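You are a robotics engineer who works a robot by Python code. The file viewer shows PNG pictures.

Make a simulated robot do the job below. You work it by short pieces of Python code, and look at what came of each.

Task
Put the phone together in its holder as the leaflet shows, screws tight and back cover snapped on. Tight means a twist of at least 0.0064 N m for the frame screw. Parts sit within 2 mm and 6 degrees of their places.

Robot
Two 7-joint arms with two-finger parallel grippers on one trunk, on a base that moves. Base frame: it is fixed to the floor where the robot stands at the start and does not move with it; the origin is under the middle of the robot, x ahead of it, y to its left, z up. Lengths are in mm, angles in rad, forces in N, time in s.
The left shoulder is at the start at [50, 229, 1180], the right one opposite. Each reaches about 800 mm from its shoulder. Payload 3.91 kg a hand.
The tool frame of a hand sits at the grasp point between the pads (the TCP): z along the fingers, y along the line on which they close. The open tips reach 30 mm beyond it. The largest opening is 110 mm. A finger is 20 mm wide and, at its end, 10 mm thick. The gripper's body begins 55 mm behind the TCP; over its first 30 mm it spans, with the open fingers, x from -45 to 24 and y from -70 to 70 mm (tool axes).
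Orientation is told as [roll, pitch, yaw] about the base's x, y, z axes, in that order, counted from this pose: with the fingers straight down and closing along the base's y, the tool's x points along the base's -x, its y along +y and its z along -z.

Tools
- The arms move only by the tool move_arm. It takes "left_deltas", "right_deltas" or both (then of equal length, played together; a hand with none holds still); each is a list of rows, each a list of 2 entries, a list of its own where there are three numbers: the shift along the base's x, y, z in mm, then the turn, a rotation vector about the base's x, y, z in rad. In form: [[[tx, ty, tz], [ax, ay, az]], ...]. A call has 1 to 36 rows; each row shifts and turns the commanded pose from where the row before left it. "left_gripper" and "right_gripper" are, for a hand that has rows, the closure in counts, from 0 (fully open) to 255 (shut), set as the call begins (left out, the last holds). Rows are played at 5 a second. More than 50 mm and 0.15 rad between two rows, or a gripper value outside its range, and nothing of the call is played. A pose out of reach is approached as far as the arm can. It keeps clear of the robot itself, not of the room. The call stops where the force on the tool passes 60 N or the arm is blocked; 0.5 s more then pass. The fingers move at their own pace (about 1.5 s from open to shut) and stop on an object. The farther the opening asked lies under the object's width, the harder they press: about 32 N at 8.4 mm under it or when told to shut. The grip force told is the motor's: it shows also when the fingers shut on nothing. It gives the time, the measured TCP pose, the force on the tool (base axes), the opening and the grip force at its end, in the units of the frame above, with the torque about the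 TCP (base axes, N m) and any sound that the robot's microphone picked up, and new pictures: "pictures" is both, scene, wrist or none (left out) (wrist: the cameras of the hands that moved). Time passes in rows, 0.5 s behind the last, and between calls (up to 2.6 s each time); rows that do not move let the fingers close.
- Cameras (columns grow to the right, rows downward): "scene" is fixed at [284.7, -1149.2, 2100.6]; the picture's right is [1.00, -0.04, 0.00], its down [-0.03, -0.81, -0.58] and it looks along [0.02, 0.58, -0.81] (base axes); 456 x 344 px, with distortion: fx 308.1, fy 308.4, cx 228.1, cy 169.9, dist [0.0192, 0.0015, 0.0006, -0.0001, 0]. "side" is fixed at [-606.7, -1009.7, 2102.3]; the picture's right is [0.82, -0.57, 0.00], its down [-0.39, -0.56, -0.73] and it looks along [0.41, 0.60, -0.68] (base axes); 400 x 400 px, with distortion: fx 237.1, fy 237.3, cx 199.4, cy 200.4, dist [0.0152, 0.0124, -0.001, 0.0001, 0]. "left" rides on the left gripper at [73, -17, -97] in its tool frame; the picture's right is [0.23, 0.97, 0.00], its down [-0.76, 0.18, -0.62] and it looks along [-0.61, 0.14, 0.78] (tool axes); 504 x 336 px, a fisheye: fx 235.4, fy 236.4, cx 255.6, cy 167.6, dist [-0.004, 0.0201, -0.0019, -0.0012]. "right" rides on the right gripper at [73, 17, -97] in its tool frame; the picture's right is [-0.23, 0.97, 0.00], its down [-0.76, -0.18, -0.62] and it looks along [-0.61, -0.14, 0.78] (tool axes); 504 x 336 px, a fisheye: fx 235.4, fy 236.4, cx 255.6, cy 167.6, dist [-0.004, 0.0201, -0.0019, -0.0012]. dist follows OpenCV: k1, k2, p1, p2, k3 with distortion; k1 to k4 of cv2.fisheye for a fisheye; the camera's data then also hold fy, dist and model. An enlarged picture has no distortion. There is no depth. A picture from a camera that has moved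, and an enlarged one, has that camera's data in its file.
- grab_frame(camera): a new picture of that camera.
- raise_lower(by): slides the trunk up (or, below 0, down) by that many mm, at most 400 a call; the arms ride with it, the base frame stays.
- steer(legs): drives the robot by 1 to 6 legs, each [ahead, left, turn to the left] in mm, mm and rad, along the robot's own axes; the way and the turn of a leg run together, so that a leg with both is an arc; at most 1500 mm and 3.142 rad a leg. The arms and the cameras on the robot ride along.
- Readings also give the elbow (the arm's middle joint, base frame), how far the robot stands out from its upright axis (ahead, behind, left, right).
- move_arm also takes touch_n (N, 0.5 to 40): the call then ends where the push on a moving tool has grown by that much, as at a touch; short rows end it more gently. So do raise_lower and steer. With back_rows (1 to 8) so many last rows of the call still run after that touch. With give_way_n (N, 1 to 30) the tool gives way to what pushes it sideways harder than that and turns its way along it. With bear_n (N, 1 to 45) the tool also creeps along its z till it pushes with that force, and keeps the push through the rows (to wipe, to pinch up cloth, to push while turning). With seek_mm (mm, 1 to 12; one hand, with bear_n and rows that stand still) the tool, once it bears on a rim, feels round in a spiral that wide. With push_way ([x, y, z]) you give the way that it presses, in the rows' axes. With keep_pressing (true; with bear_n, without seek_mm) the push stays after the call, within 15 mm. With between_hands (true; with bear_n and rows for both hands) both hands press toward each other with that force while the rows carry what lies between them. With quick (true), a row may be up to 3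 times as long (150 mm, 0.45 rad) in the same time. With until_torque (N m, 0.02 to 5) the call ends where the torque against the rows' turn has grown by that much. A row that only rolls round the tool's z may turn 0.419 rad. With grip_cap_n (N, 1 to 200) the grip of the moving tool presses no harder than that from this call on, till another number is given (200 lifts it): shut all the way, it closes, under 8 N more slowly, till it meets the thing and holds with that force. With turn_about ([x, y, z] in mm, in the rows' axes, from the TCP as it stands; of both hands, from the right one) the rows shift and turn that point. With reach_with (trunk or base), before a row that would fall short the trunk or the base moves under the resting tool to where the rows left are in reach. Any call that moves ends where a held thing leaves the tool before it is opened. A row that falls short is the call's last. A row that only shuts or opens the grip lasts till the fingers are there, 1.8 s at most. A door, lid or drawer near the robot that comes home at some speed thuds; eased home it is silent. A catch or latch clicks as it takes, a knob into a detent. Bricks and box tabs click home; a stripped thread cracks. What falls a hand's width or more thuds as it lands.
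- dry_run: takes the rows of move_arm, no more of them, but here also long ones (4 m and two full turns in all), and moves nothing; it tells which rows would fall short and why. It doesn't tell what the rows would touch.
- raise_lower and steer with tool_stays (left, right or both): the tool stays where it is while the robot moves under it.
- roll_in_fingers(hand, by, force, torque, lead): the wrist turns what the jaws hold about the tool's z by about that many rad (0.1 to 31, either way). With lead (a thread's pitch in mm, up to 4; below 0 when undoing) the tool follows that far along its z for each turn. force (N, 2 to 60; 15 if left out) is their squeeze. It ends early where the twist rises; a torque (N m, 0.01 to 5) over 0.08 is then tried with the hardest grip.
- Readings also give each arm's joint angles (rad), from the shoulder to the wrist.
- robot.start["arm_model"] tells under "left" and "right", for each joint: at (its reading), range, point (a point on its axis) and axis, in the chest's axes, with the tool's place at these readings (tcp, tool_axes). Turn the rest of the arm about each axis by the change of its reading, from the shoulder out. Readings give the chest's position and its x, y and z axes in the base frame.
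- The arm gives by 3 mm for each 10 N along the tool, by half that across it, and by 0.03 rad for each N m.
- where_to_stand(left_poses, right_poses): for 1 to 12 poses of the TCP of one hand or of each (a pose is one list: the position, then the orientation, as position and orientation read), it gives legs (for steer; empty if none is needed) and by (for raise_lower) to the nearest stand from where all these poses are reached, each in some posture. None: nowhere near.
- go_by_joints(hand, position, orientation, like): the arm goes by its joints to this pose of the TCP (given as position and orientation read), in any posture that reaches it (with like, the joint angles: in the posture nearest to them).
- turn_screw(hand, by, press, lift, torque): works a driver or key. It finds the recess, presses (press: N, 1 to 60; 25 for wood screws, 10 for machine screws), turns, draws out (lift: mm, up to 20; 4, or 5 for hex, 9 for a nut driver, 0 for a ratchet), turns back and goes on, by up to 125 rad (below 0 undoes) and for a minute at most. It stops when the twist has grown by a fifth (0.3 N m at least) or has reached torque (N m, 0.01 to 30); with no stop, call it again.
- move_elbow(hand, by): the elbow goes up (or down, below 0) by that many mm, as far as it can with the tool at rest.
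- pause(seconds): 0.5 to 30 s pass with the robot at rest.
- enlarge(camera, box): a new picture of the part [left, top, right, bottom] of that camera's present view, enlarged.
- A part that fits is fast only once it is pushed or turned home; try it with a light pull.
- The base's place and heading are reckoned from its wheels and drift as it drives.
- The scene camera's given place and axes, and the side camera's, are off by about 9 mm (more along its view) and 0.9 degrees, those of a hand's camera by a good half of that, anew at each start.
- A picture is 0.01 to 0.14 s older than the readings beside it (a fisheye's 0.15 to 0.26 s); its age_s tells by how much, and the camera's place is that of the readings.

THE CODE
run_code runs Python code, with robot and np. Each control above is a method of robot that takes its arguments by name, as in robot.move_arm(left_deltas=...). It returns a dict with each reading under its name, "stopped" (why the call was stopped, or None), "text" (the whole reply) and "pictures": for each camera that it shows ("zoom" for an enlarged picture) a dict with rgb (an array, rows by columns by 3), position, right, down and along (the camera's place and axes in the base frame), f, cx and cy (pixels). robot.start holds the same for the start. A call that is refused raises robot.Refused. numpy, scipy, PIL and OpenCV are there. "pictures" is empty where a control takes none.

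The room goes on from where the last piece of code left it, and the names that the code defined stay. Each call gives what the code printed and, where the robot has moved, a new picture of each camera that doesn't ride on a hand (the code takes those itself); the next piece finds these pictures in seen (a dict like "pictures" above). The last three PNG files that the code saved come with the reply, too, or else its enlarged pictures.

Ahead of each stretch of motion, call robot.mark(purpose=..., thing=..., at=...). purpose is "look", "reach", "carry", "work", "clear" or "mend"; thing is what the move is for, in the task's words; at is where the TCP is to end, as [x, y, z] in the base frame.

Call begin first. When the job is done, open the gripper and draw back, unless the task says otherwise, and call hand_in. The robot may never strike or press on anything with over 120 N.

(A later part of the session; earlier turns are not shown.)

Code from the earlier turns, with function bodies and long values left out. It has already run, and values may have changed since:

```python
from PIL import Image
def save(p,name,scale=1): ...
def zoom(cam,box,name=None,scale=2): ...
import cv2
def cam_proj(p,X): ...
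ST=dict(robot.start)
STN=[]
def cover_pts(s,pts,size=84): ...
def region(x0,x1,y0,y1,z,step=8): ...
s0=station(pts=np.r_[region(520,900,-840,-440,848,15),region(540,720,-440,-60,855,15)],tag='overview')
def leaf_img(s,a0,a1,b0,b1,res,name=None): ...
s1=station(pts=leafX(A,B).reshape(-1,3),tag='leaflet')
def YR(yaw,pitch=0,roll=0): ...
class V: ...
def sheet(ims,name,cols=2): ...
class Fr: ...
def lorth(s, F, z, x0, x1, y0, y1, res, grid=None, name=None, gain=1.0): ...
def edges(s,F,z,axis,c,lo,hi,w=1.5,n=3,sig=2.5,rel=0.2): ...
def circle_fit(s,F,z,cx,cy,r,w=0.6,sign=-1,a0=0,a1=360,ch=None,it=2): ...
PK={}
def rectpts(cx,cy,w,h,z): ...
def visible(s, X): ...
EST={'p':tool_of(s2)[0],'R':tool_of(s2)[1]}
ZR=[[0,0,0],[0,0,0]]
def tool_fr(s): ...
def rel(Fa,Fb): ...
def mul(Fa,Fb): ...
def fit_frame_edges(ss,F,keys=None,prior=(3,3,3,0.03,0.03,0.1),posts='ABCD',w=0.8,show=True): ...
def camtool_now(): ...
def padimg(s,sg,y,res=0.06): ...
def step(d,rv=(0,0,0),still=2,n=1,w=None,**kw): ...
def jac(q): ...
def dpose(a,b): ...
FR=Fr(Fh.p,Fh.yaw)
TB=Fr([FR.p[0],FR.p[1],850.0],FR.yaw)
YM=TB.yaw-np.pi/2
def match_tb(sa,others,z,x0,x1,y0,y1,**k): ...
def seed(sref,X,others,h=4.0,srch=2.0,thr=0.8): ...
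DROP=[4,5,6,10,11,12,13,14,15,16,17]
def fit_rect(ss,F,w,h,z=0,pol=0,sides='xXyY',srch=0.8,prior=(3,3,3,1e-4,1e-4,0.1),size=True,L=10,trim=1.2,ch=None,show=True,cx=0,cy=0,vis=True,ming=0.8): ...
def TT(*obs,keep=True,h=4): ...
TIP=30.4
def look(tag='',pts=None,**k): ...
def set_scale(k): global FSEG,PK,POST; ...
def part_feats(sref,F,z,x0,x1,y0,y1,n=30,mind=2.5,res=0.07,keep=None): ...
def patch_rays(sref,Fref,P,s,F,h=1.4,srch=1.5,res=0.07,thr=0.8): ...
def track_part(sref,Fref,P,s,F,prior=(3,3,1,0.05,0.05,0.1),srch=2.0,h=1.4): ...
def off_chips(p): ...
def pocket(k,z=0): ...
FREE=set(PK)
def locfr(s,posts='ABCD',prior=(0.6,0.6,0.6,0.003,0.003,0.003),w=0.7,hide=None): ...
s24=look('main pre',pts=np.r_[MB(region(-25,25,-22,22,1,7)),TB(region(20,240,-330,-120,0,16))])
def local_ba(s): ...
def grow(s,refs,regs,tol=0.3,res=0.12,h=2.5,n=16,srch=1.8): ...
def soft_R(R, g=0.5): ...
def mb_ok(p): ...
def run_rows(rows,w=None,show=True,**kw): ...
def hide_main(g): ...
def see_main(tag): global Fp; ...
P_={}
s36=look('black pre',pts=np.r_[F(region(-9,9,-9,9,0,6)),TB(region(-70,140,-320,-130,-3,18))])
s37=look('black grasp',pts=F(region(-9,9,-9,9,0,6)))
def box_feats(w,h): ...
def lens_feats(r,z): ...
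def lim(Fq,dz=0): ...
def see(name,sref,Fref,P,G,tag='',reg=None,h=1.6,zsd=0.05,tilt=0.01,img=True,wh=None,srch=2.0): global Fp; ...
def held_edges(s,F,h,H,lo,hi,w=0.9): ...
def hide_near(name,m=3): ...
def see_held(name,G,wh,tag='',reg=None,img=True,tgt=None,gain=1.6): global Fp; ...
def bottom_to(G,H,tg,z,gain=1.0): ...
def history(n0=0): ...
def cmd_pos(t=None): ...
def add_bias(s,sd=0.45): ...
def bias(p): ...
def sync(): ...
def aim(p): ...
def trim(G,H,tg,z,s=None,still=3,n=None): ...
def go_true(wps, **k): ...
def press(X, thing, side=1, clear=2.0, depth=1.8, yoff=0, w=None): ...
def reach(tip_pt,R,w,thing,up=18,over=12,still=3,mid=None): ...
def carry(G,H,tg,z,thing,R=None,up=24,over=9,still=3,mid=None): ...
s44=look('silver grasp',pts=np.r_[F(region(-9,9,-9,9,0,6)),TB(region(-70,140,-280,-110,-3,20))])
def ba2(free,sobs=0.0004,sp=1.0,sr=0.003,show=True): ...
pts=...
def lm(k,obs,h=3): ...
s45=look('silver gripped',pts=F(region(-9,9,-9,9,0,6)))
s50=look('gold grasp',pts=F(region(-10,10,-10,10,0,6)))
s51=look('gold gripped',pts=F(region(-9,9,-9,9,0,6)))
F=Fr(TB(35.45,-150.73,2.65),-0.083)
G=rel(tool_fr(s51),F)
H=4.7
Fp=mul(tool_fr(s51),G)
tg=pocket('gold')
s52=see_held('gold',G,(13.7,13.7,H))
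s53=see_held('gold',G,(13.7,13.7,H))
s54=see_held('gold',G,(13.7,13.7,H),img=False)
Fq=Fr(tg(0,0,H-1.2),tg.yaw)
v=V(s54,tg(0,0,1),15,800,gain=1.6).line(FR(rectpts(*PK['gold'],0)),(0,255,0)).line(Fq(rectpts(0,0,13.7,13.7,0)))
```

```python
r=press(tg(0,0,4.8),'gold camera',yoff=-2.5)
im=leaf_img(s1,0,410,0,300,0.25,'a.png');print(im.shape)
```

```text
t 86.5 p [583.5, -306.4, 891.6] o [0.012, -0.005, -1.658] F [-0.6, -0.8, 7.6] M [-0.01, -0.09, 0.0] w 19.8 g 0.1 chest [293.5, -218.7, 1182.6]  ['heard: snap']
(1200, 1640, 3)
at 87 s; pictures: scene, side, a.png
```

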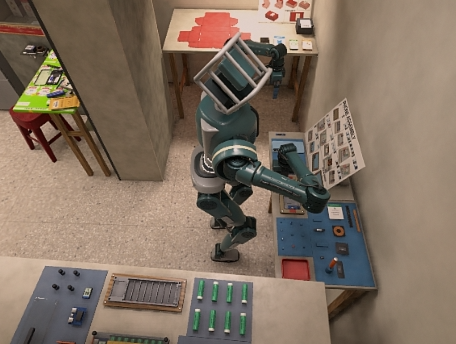

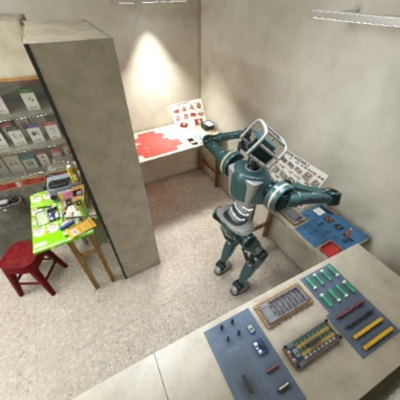

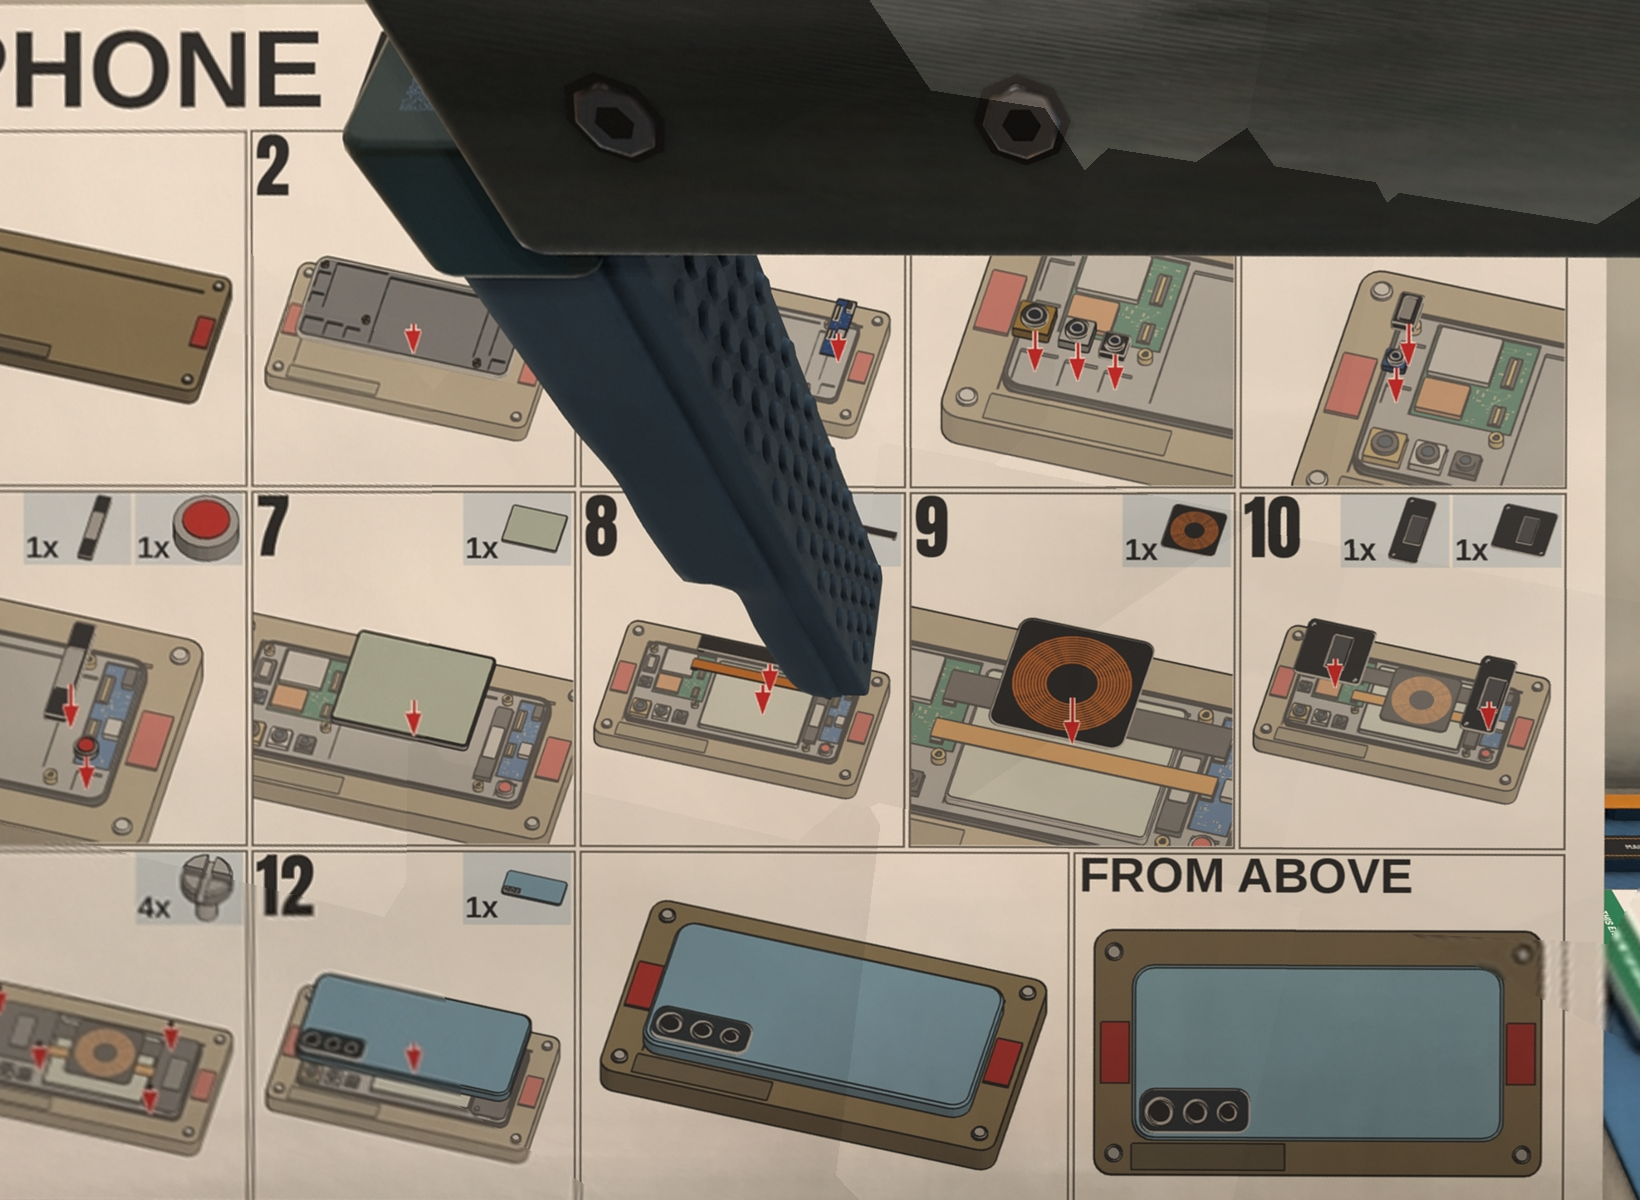

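```python
FREE.discard('gold');sync()
E0=TB(103,-302,-5)
ss=[s for s in STN if s['cam']=='right' and s['id'] not in DROP and visible(s,E0)];print([s['id'] for s in ss])
vv=[V(s,E0,16,500,gain=1.6) for s in ss[:9]];sheet(vv,'a.png',3)
lorth(s0,TB,-3,60,230,-390,-220,0.15,grid=20,name='b.png',gain=1.3);
```

```text
[0, 1, 2, 3, 7, 24, 25, 36, 37]
at 87 s; pictures: a.png, b.png
```

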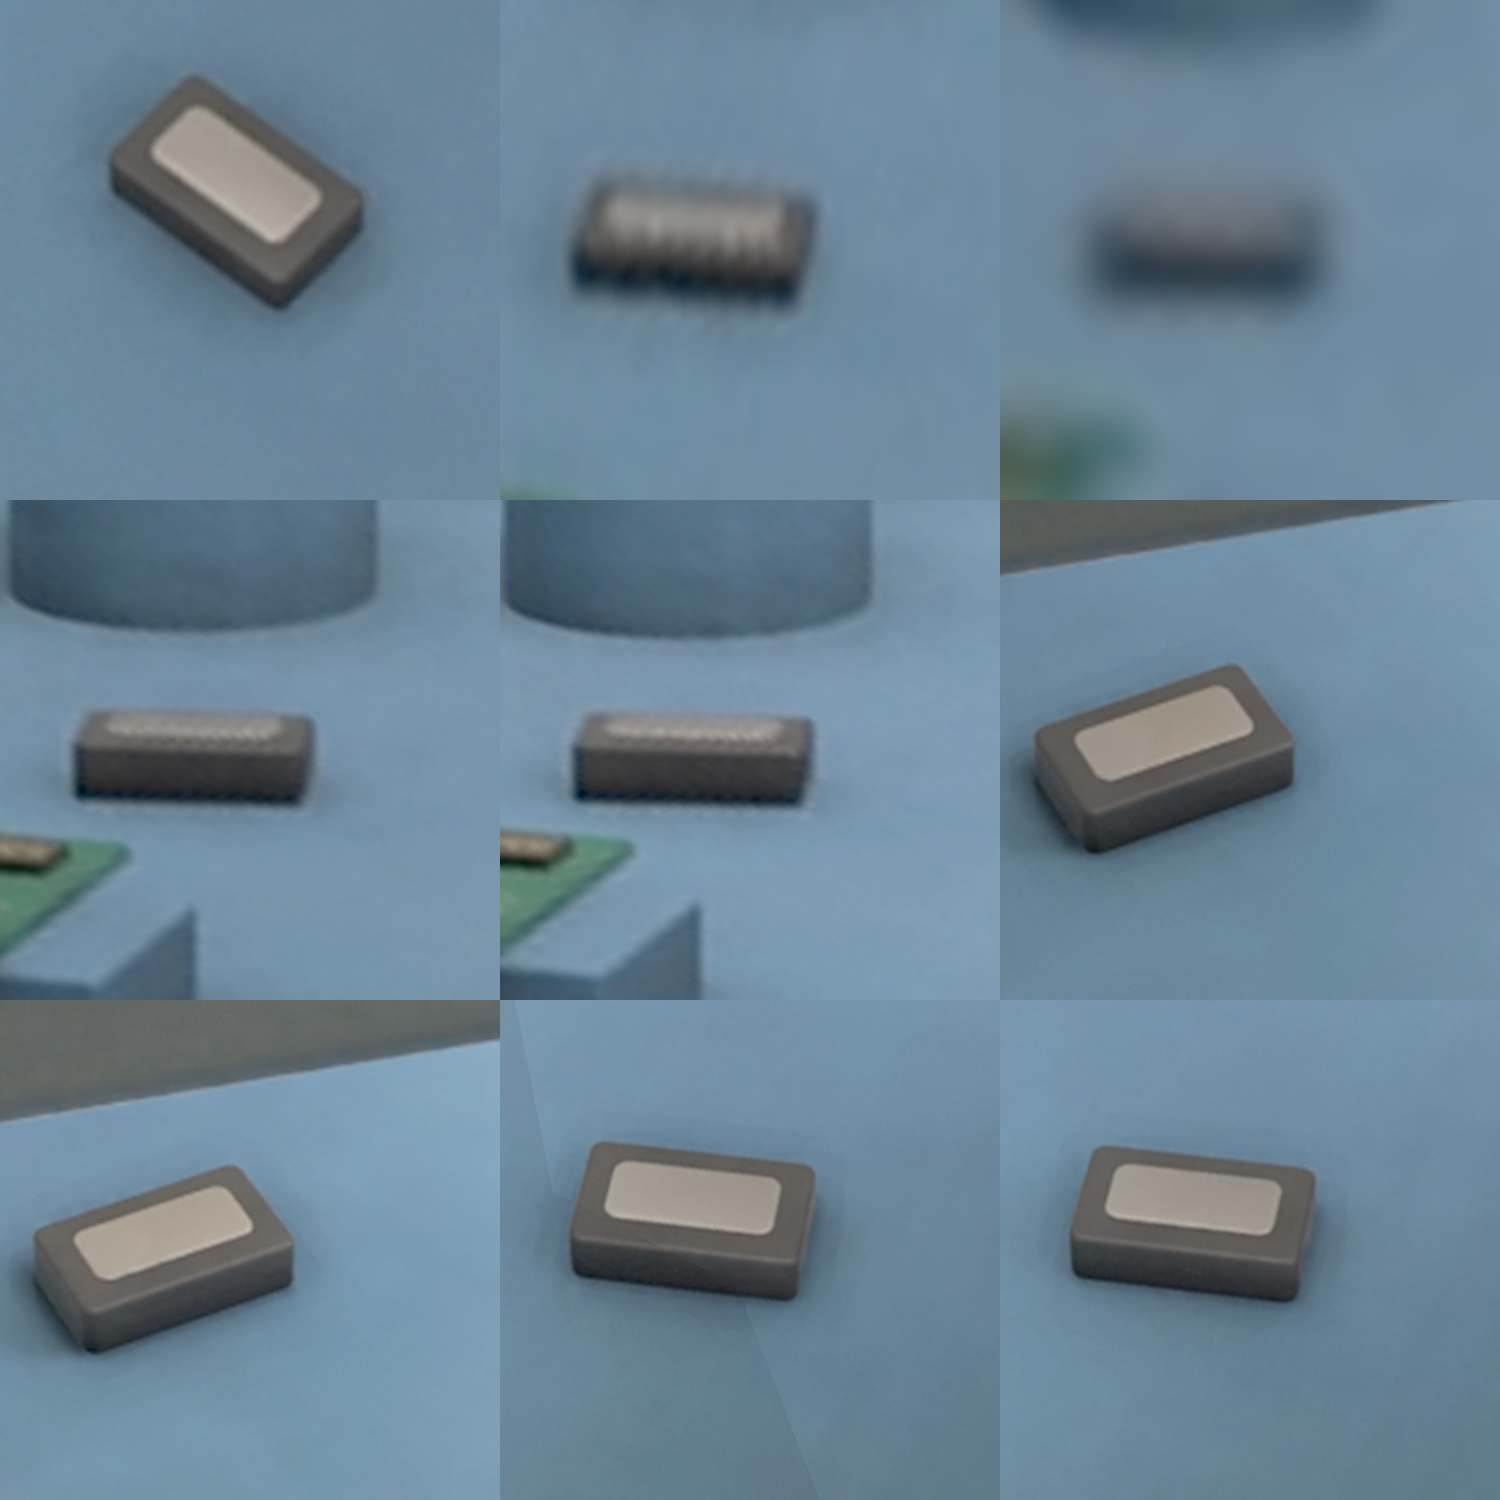

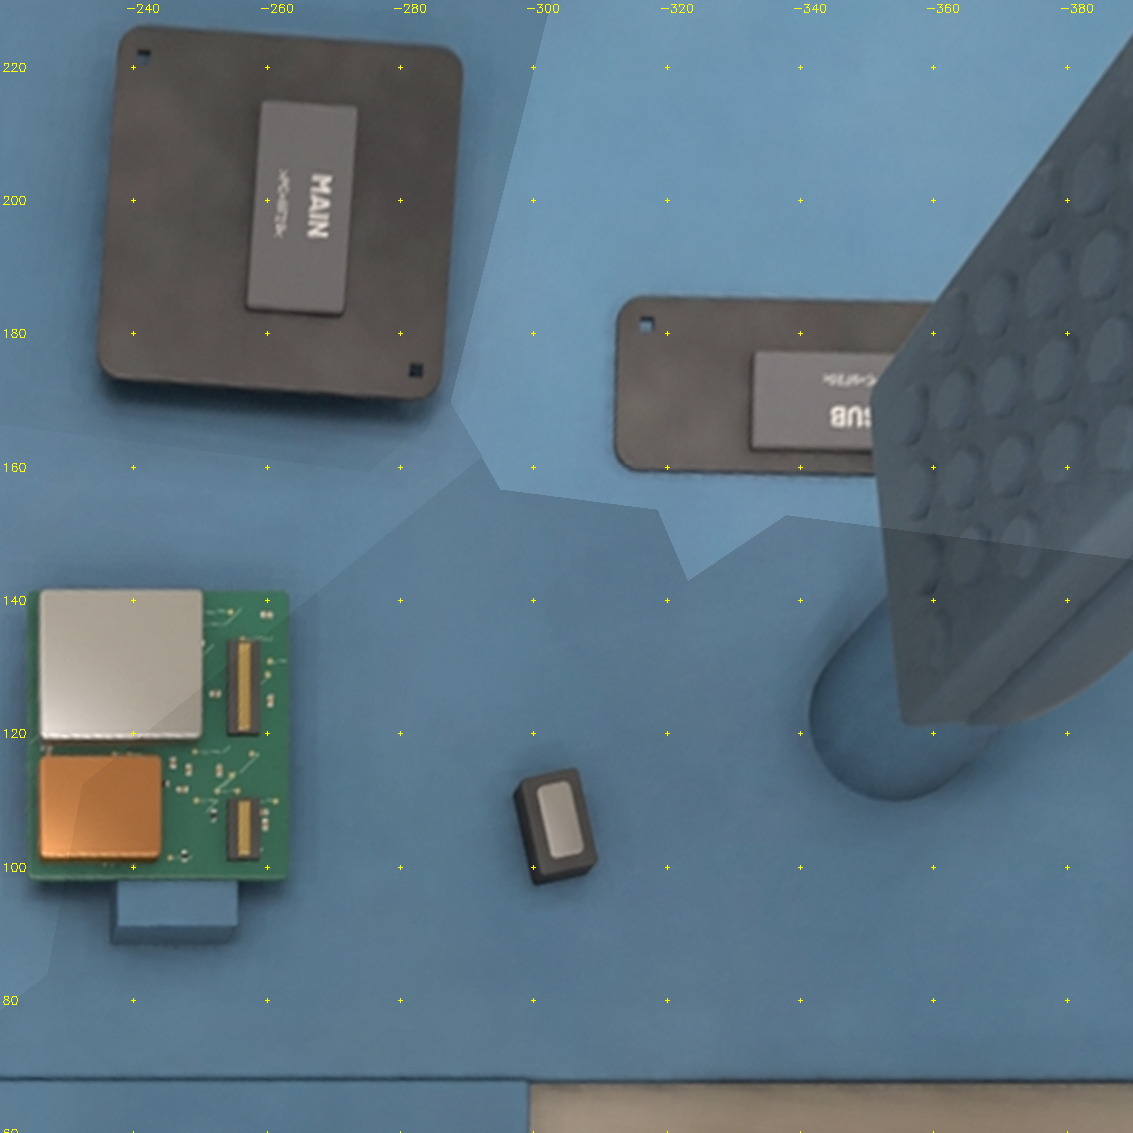

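```python
D0=TB(120,-355,55)
ss=[s for s in STN if s['cam']=='right' and s['id'] not in DROP and (visible(s,D0) or visible(s,TB(120,-355,10)))];print([s['id'] for s in ss])
vv=[]
for s in [STN[i] for i in (0,1,2,3,7,8,19,22,24,26,36,38,46,52)]:
    v=V(s,D0,(40,85),220,gain=1.4)
    cv2.putText(v.im,str(s['id']),(4,14),0,0.5,(255,255,0),1);vv.append(v)
sheet(vv,'a.png',7)
f=s54['full'];im=np.array(Image.fromarray(f['rgb']).resize((1512,1008),Image.LANCZOS));T_=tool_fr(s54)
for y in range(-80,81,10):
    for z in (-55,):
        u=cam_proj(f,T_(24,y,z))*3+1;cv2.circle(im,(int(u[0]),int(u[1])),3,(255,0,0),-1);cv2.putText(im,str(y),(int(u[0]),int(u[1])+15),0,0.45,(255,255,0),1)
Image.fromarray(im).save('b.png')
```

```text
[1, 2, 3, 7]
at 87 s; pictures: a.png, b.png
```

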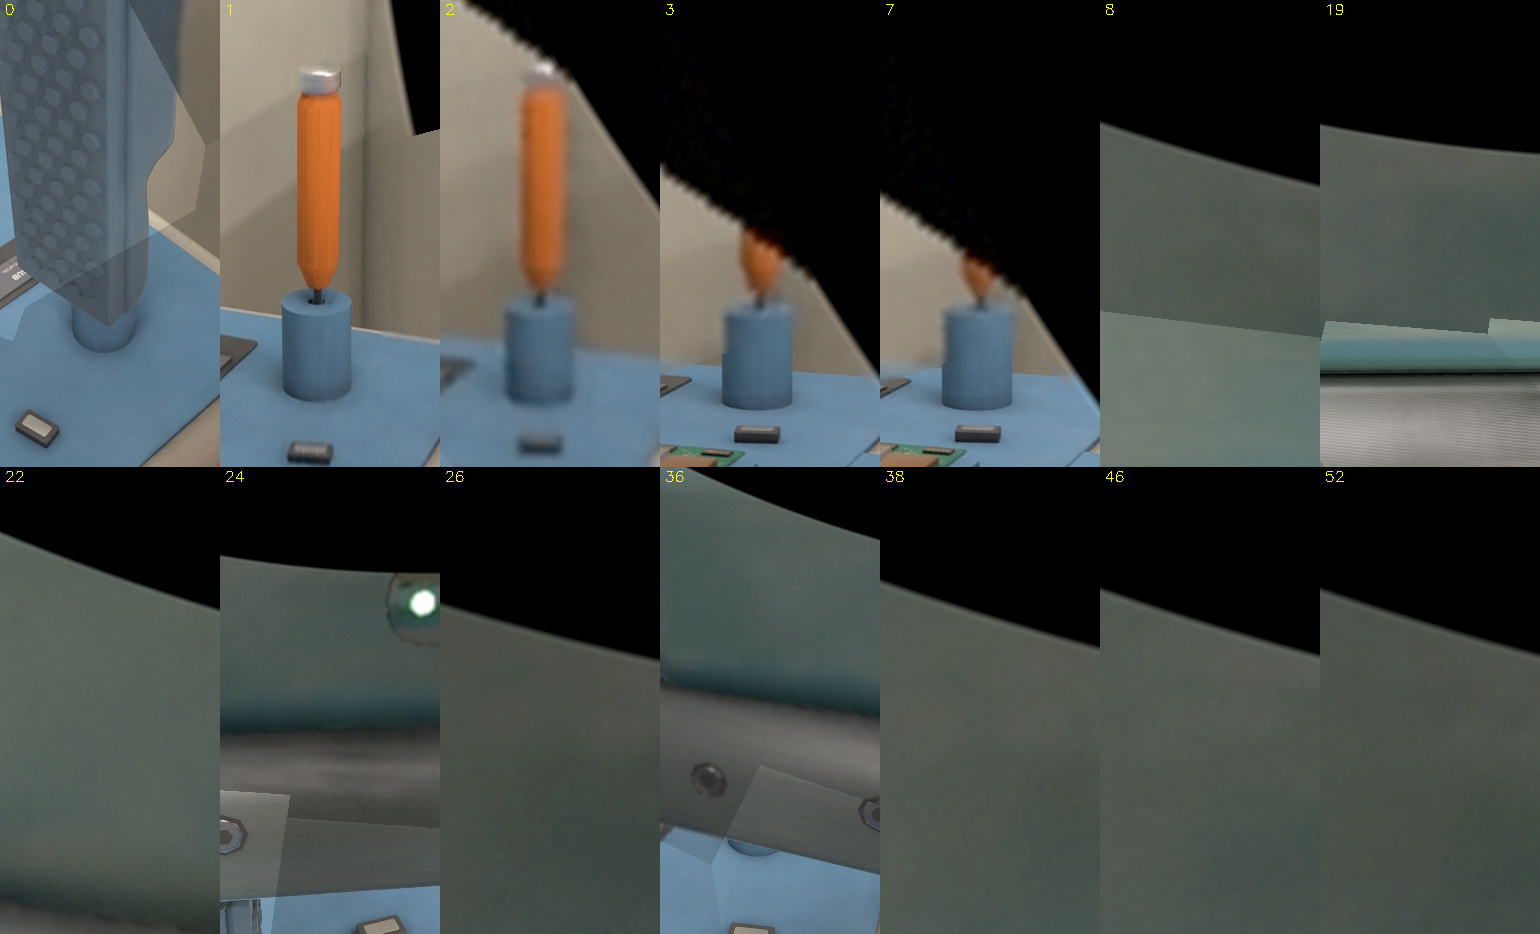

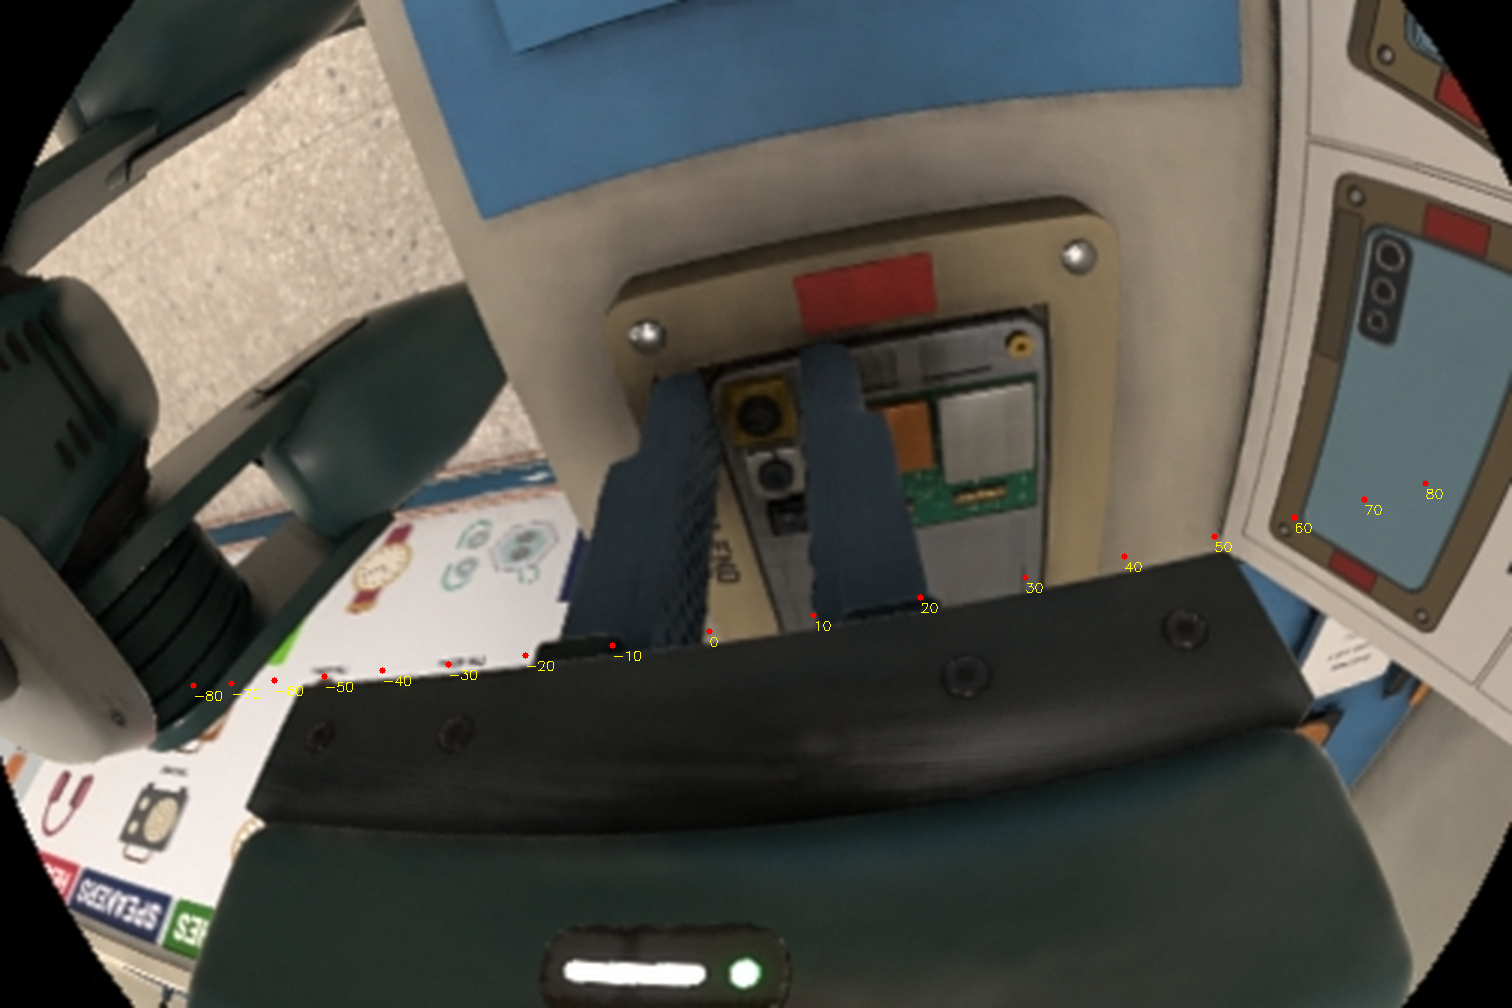

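```python
def circ(c,r,z,n=48): a=np.linspace(0,2*np.pi,n,endpoint=False);return np.stack([c[0]+r*np.cos(a),c[1]+r*np.sin(a),np.full(n,z)],1)
Fe=Fr(TB(107.3,-303.6,-4.3),TB.yaw+0.17)
Fe,w_,h_=fit_rect([s36,s37,s24,s0],Fe,9.8,5,prior=(3,3,3,1e-4,1e-4,0.1),srch=1.3,pol=-1,trim=1.2);print(Fe,w_,h_,TB.inv(Fe.p),Fe.yaw-TB.yaw)
vv=[V(s,Fe(0,0,-1),13,500,gain=1.6).line(Fe(rectpts(0,0,w_,h_,0))).line(Fe(rectpts(0,0,14.7,8.8,0))).line(Fe(rectpts(0,0,14.7,8.8,-3.5)),(0,255,255)) for s in (s36,s24,s0)]
sheet(vv,'a.png',3)
DC=np.array([123.5,-355.5])
vv=[]
for s in (s1,STN[2],STN[3],s0,s36):
    v=V(s,TB(*DC,55),(30,75),320,gain=1.4)
    for r_,z in((12.3,-7.7),(12.3,28),(7.8,45),(7.8,105),(7.5,115)): v.line(TB(circ(DC,r_,z)))
    vv.append(v)
sheet(vv,'b.png',5)
```

```text
n 32 0 med res 0.008 out 0 sd [0.01 0.03 0.04] [0.1 0.1 7.1] dsize [0.04 0.  ]
Fr([ 699.73 -696.13  845.56], yaw 0.1319, up [0. 0.]) 11.04 5.05 [ 108.019 -304.672   -4.748] 0.2177406491866087
at 87 s; pictures: a.png, b.png
```

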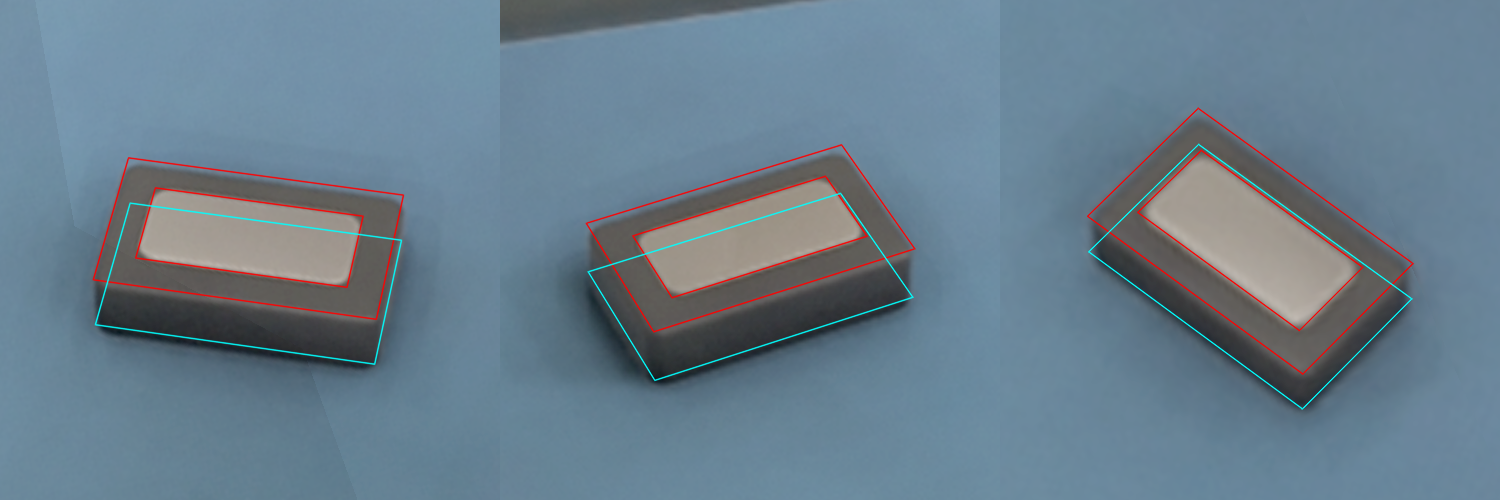

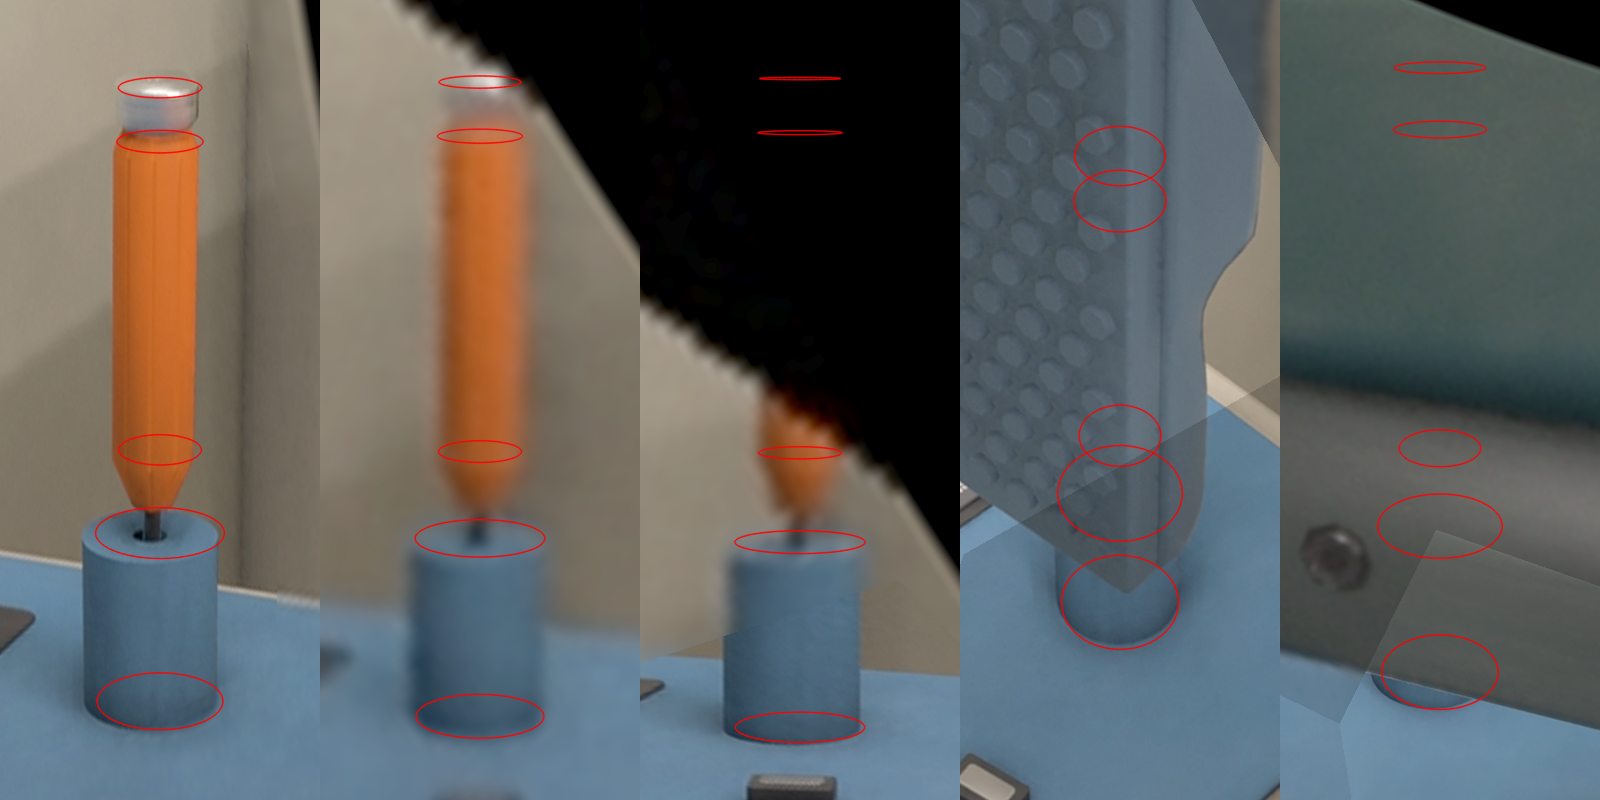

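```python
ims=[]
for cam,hand in(('scene','right'),('side','right'),('scene','left'),('side','left')):
    p=np.array(ST[hand+'_position'])+[0,0,70];u=cam_proj(seen[cam] if cam in seen else robot.start['pictures'][cam],p);h=30 if cam=='scene' else 24
    z=zoom(cam,[int(u[0]-h),int(u[1]-h),int(u[0]+h),int(u[1]+h)]);im=np.clip(255*(z['rgb']/255.)**(1/1.8),0,255).astype(np.uint8)
    ims.append(np.array(Image.fromarray(im).resize((700,700),Image.LANCZOS)))
sheet(ims,'a.png')
save(robot.grab_frame(camera='left')['pictures']['left'],'b.png',2)
```

```text
at 87 s; pictures: a.png, b.png
```

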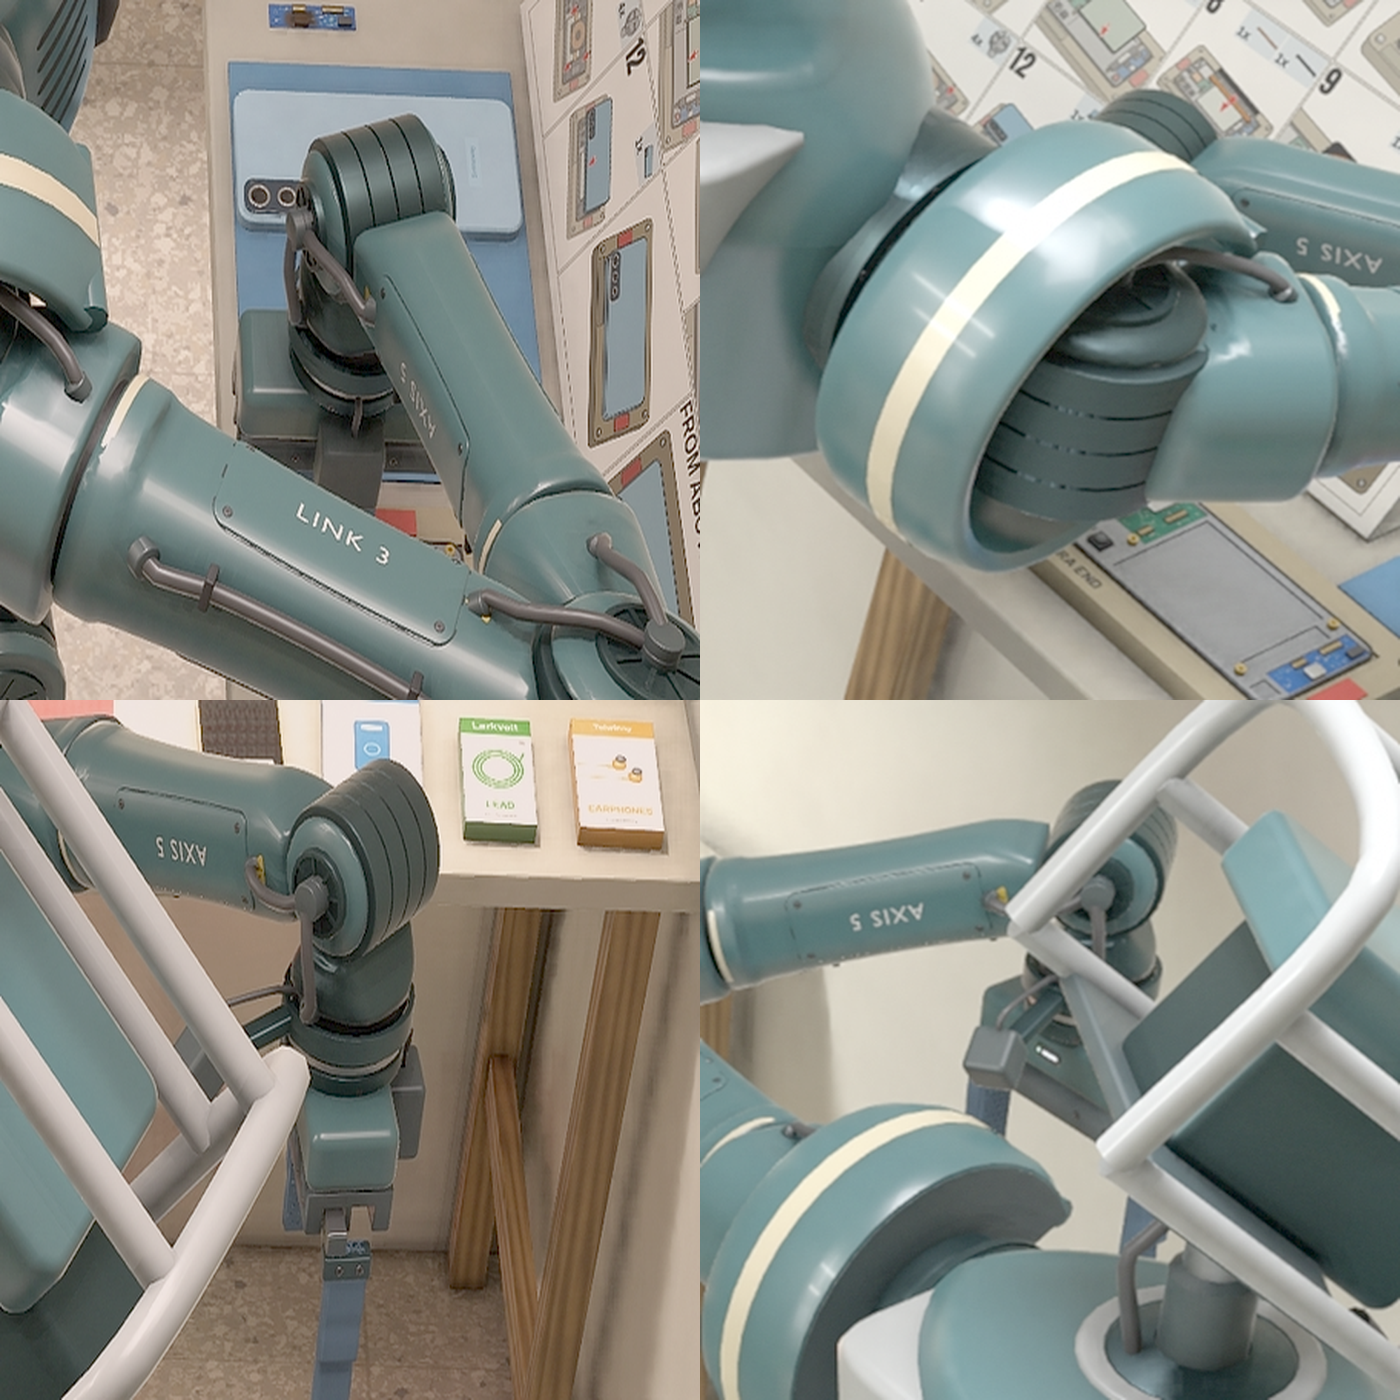

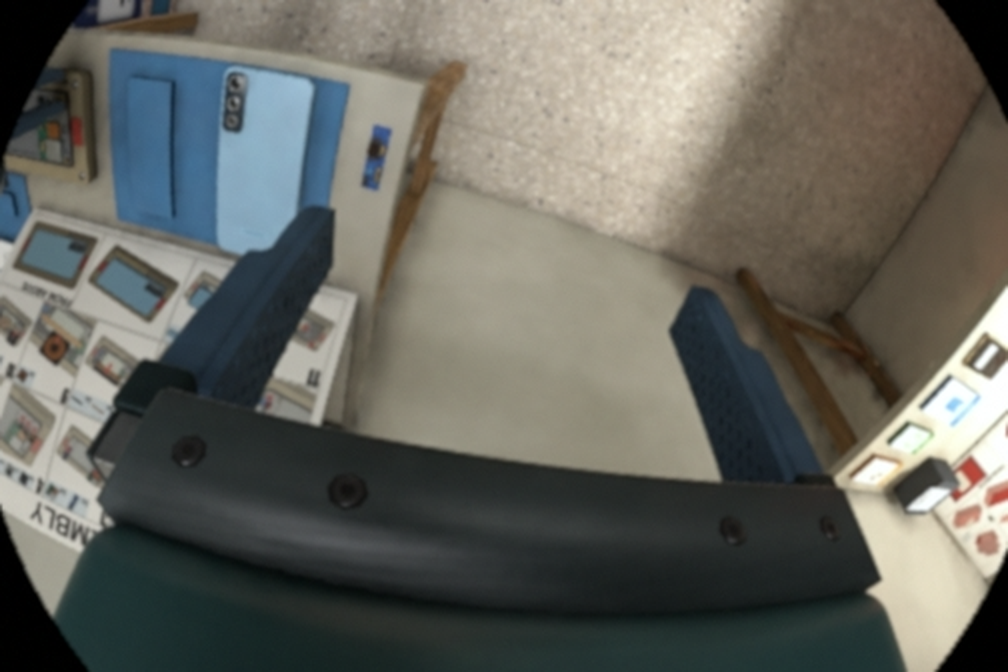

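```python
P_['ear']=(Fe,14.7,8.8)
Ff=Fr(TB(-10,-150.75,0.3),TB.yaw)
for ss in ([s44,s36],[s45,s37],[s50,s44],[s51,s36],[s44,s36,s37,s45,s50,s51,s0]):
    F2,w_,h_=fit_rect(ss,Ff,8.8,8.8,prior=(3,3,3,1e-4,1e-4,0.1),show=False,ch=None);print([s['id'] for s in ss],TB.inv(F2.p).round(2),round(F2.yaw-TB.yaw,3),w_,h_)
    c=[circle_fit(s,F2,1.1,0,0,1.6,w=0.8) for s in ss[:2]];print(c)
vv=[V(s,F2(0,0,-1),9,375,gain=1.6).line(F2(rectpts(0,0,8.75,8.75,0))).line(F2(rectpts(0,0,8.75,8.75,-2.8)),(0,255,255)) for s in (s44,s45,s36,s37,s50,s51,s0,s24)]
sheet(vv,'a.png',4)
vv=[V(s,FR(12,68,1),24,750,gain=1.6) for s in (s54,STN[35])]
for v in vv:
    v.line(FR(rectpts(*PK['front'],0)),(0,255,0)).line(FR(rectpts(*PK['ear'],0)),(0,255,0))
sheet(vv,'b.png')
```

```text
[44, 36] [ -10.12 -150.94    0.42] -0.0 8.7 8.73
[array([-0.352, -0.104,  1.732,  0.027]), array([-0.304,  0.522,  1.706,  0.024])]
[45, 37] [ -10.14 -150.96    0.4 ] 0.0 8.7 8.74
[array([-0.375, -0.112,  1.737,  0.023]), array([-0.269,  0.521,  1.694,  0.092])]
[50, 44] [  -9.6  -150.76    1.55] -0.003 8.72 8.65
[array([-0.342, -0.61 ,  1.518,  0.099]), array([-0.294, -0.101,  1.715,  0.023])]
[51, 36] [ -10.24 -151.22    0.66] 0.001 8.63 8.69
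[array([-0.377, -0.613,  1.684,  0.081]), array([-0.07 ,  0.739,  1.708,  0.026])]
[44, 36, 37, 45, 50, 51, 0] [  -9.76 -150.81    1.32] 0.001 8.8 8.63
[array([-0.256, -0.091,  1.719,  0.024]), array([-0.226,  0.161,  1.696,  0.025])]
at 87 s; pictures: a.png, b.png
```

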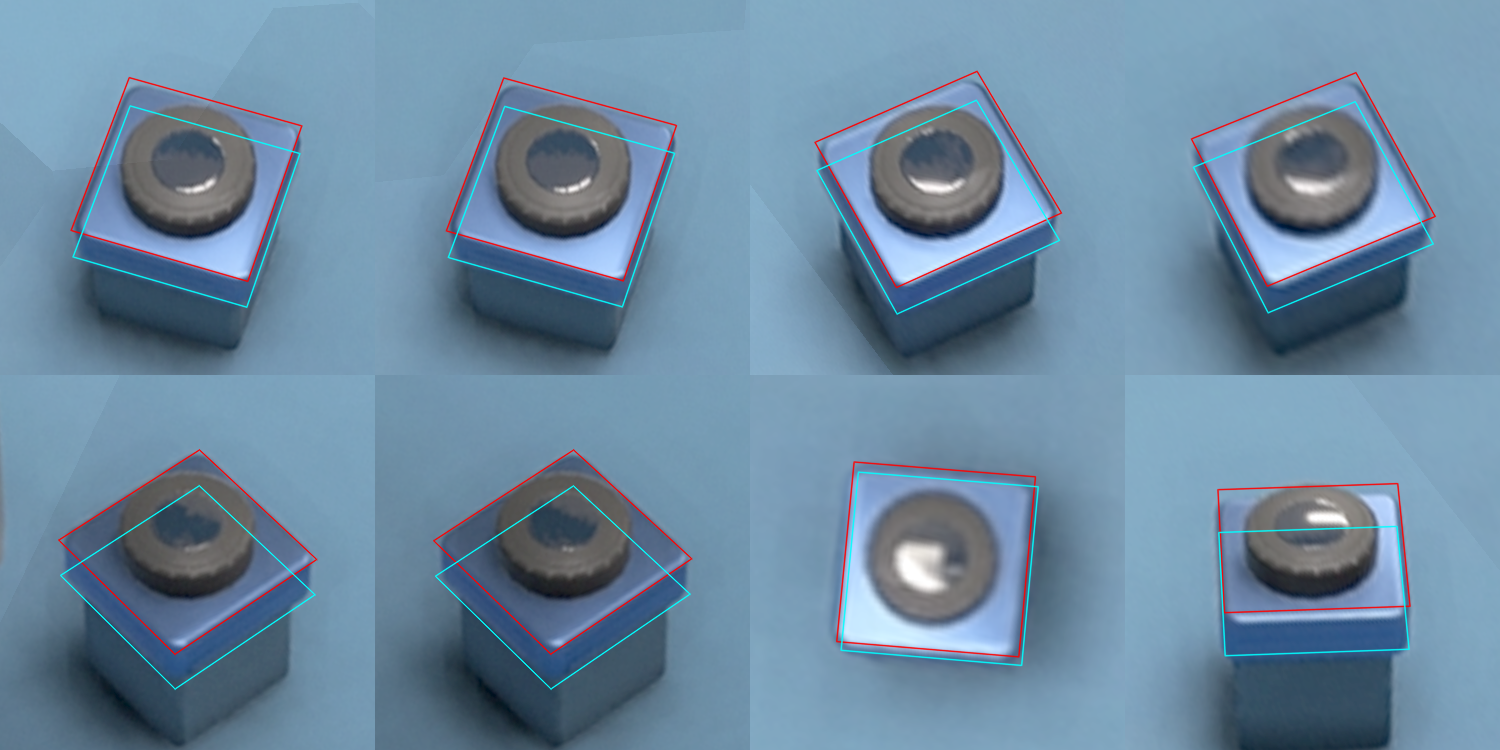

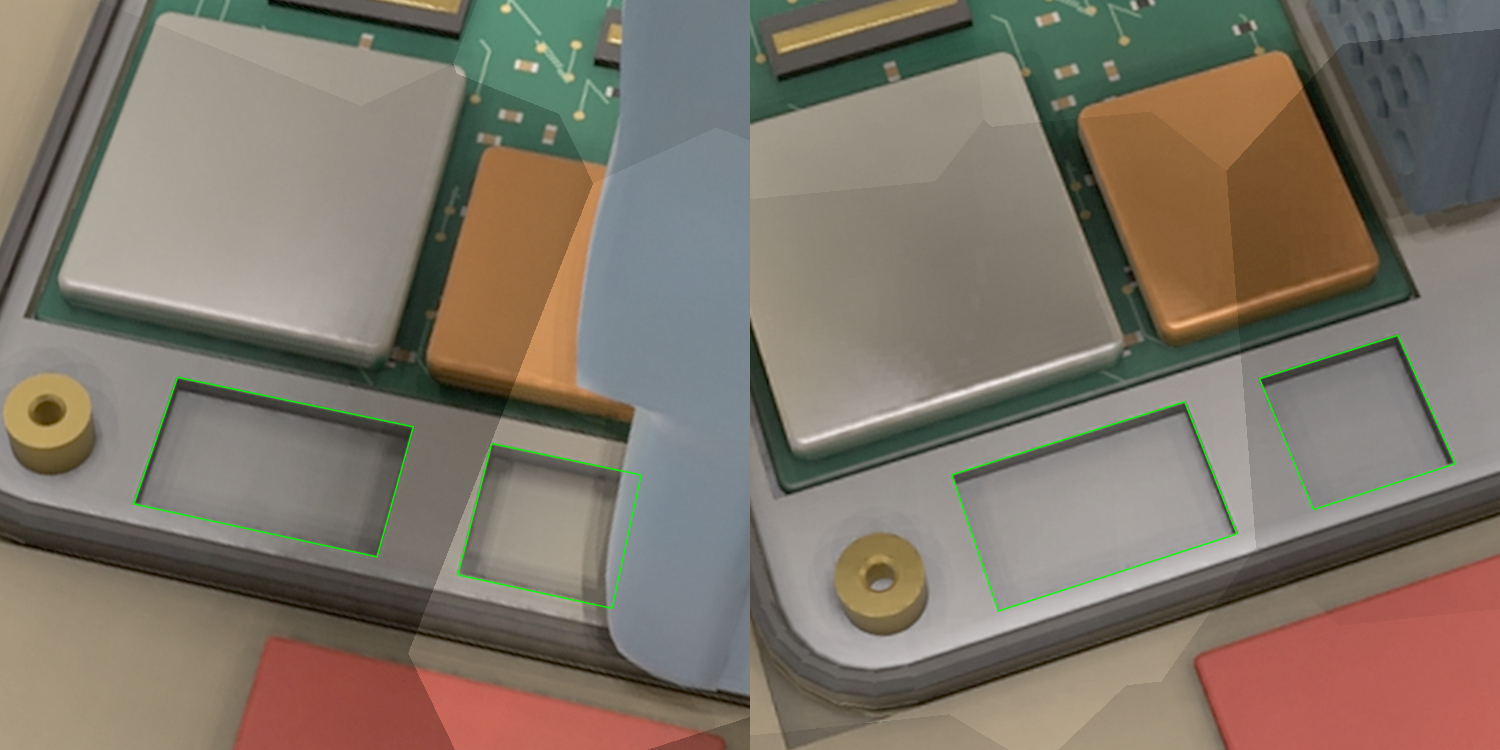

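```python
F=Fr(TB(-10.12,-150.94,0.45),TB.yaw);P_['front']=(F,8.72,8.72)
r=reach(F(0,3.0,-1.8),YR(YM),15,'front camera')
s55=look('front grasp',pts=F(region(-8,8,-8,8,0,6)))
cover_pts(s55,[TB(*p)+o for p in pts.values() for o in([6,6,0],[-6,6,0],[6,-6,0],[-6,-6,0])])
print('tips',F.inv(tool_fr(s55)(0,0,TIP)).round(2))
v=V(s55,F(0,0,-2),13,800,gain=1.5).line(F(rectpts(0,0,8.72,8.72,0))).line(F(rectpts(0,0,8.72,8.72,-2.8)),(0,255,255))
sheet([v],'a.png');print(held_edges(s55,F,8.72,2.8,-3,3))
```

```text
t 89.2 p [595.1, -528.2, 882.0] o [0.004, 0.0, -1.659] F [0.0, -0.6, -0.8] M [0.0, 0.0, 0.0] w 15.0 g 0.1 chest [293.9, -218.7, 1182.4]  
st 55 lm 24/34 inl 22 med 0.83 e [ 0.37 -1.27 -1.1   0.5  -0.86  1.94] sd [0.05 0.05 0.11 0.94 0.82 0.25] 
   tool [ 595.46 -530.69  878.8 ] [ 0.005  0.001 -1.656]
   vs expected [-0.01 -0.85 -0.56  0.86 -4.83  1.22]
tips [ 0.21  2.19 -2.36]
([(-5.13, -1.1), (-4.85, 3.2), (-4.58, -3.2)], [(3.71, 13.5), (4.02, -13.4)], [(3.51, 0.5), (3.82, -2.3)])
at 89 s; pictures: scene, side, a.png
```

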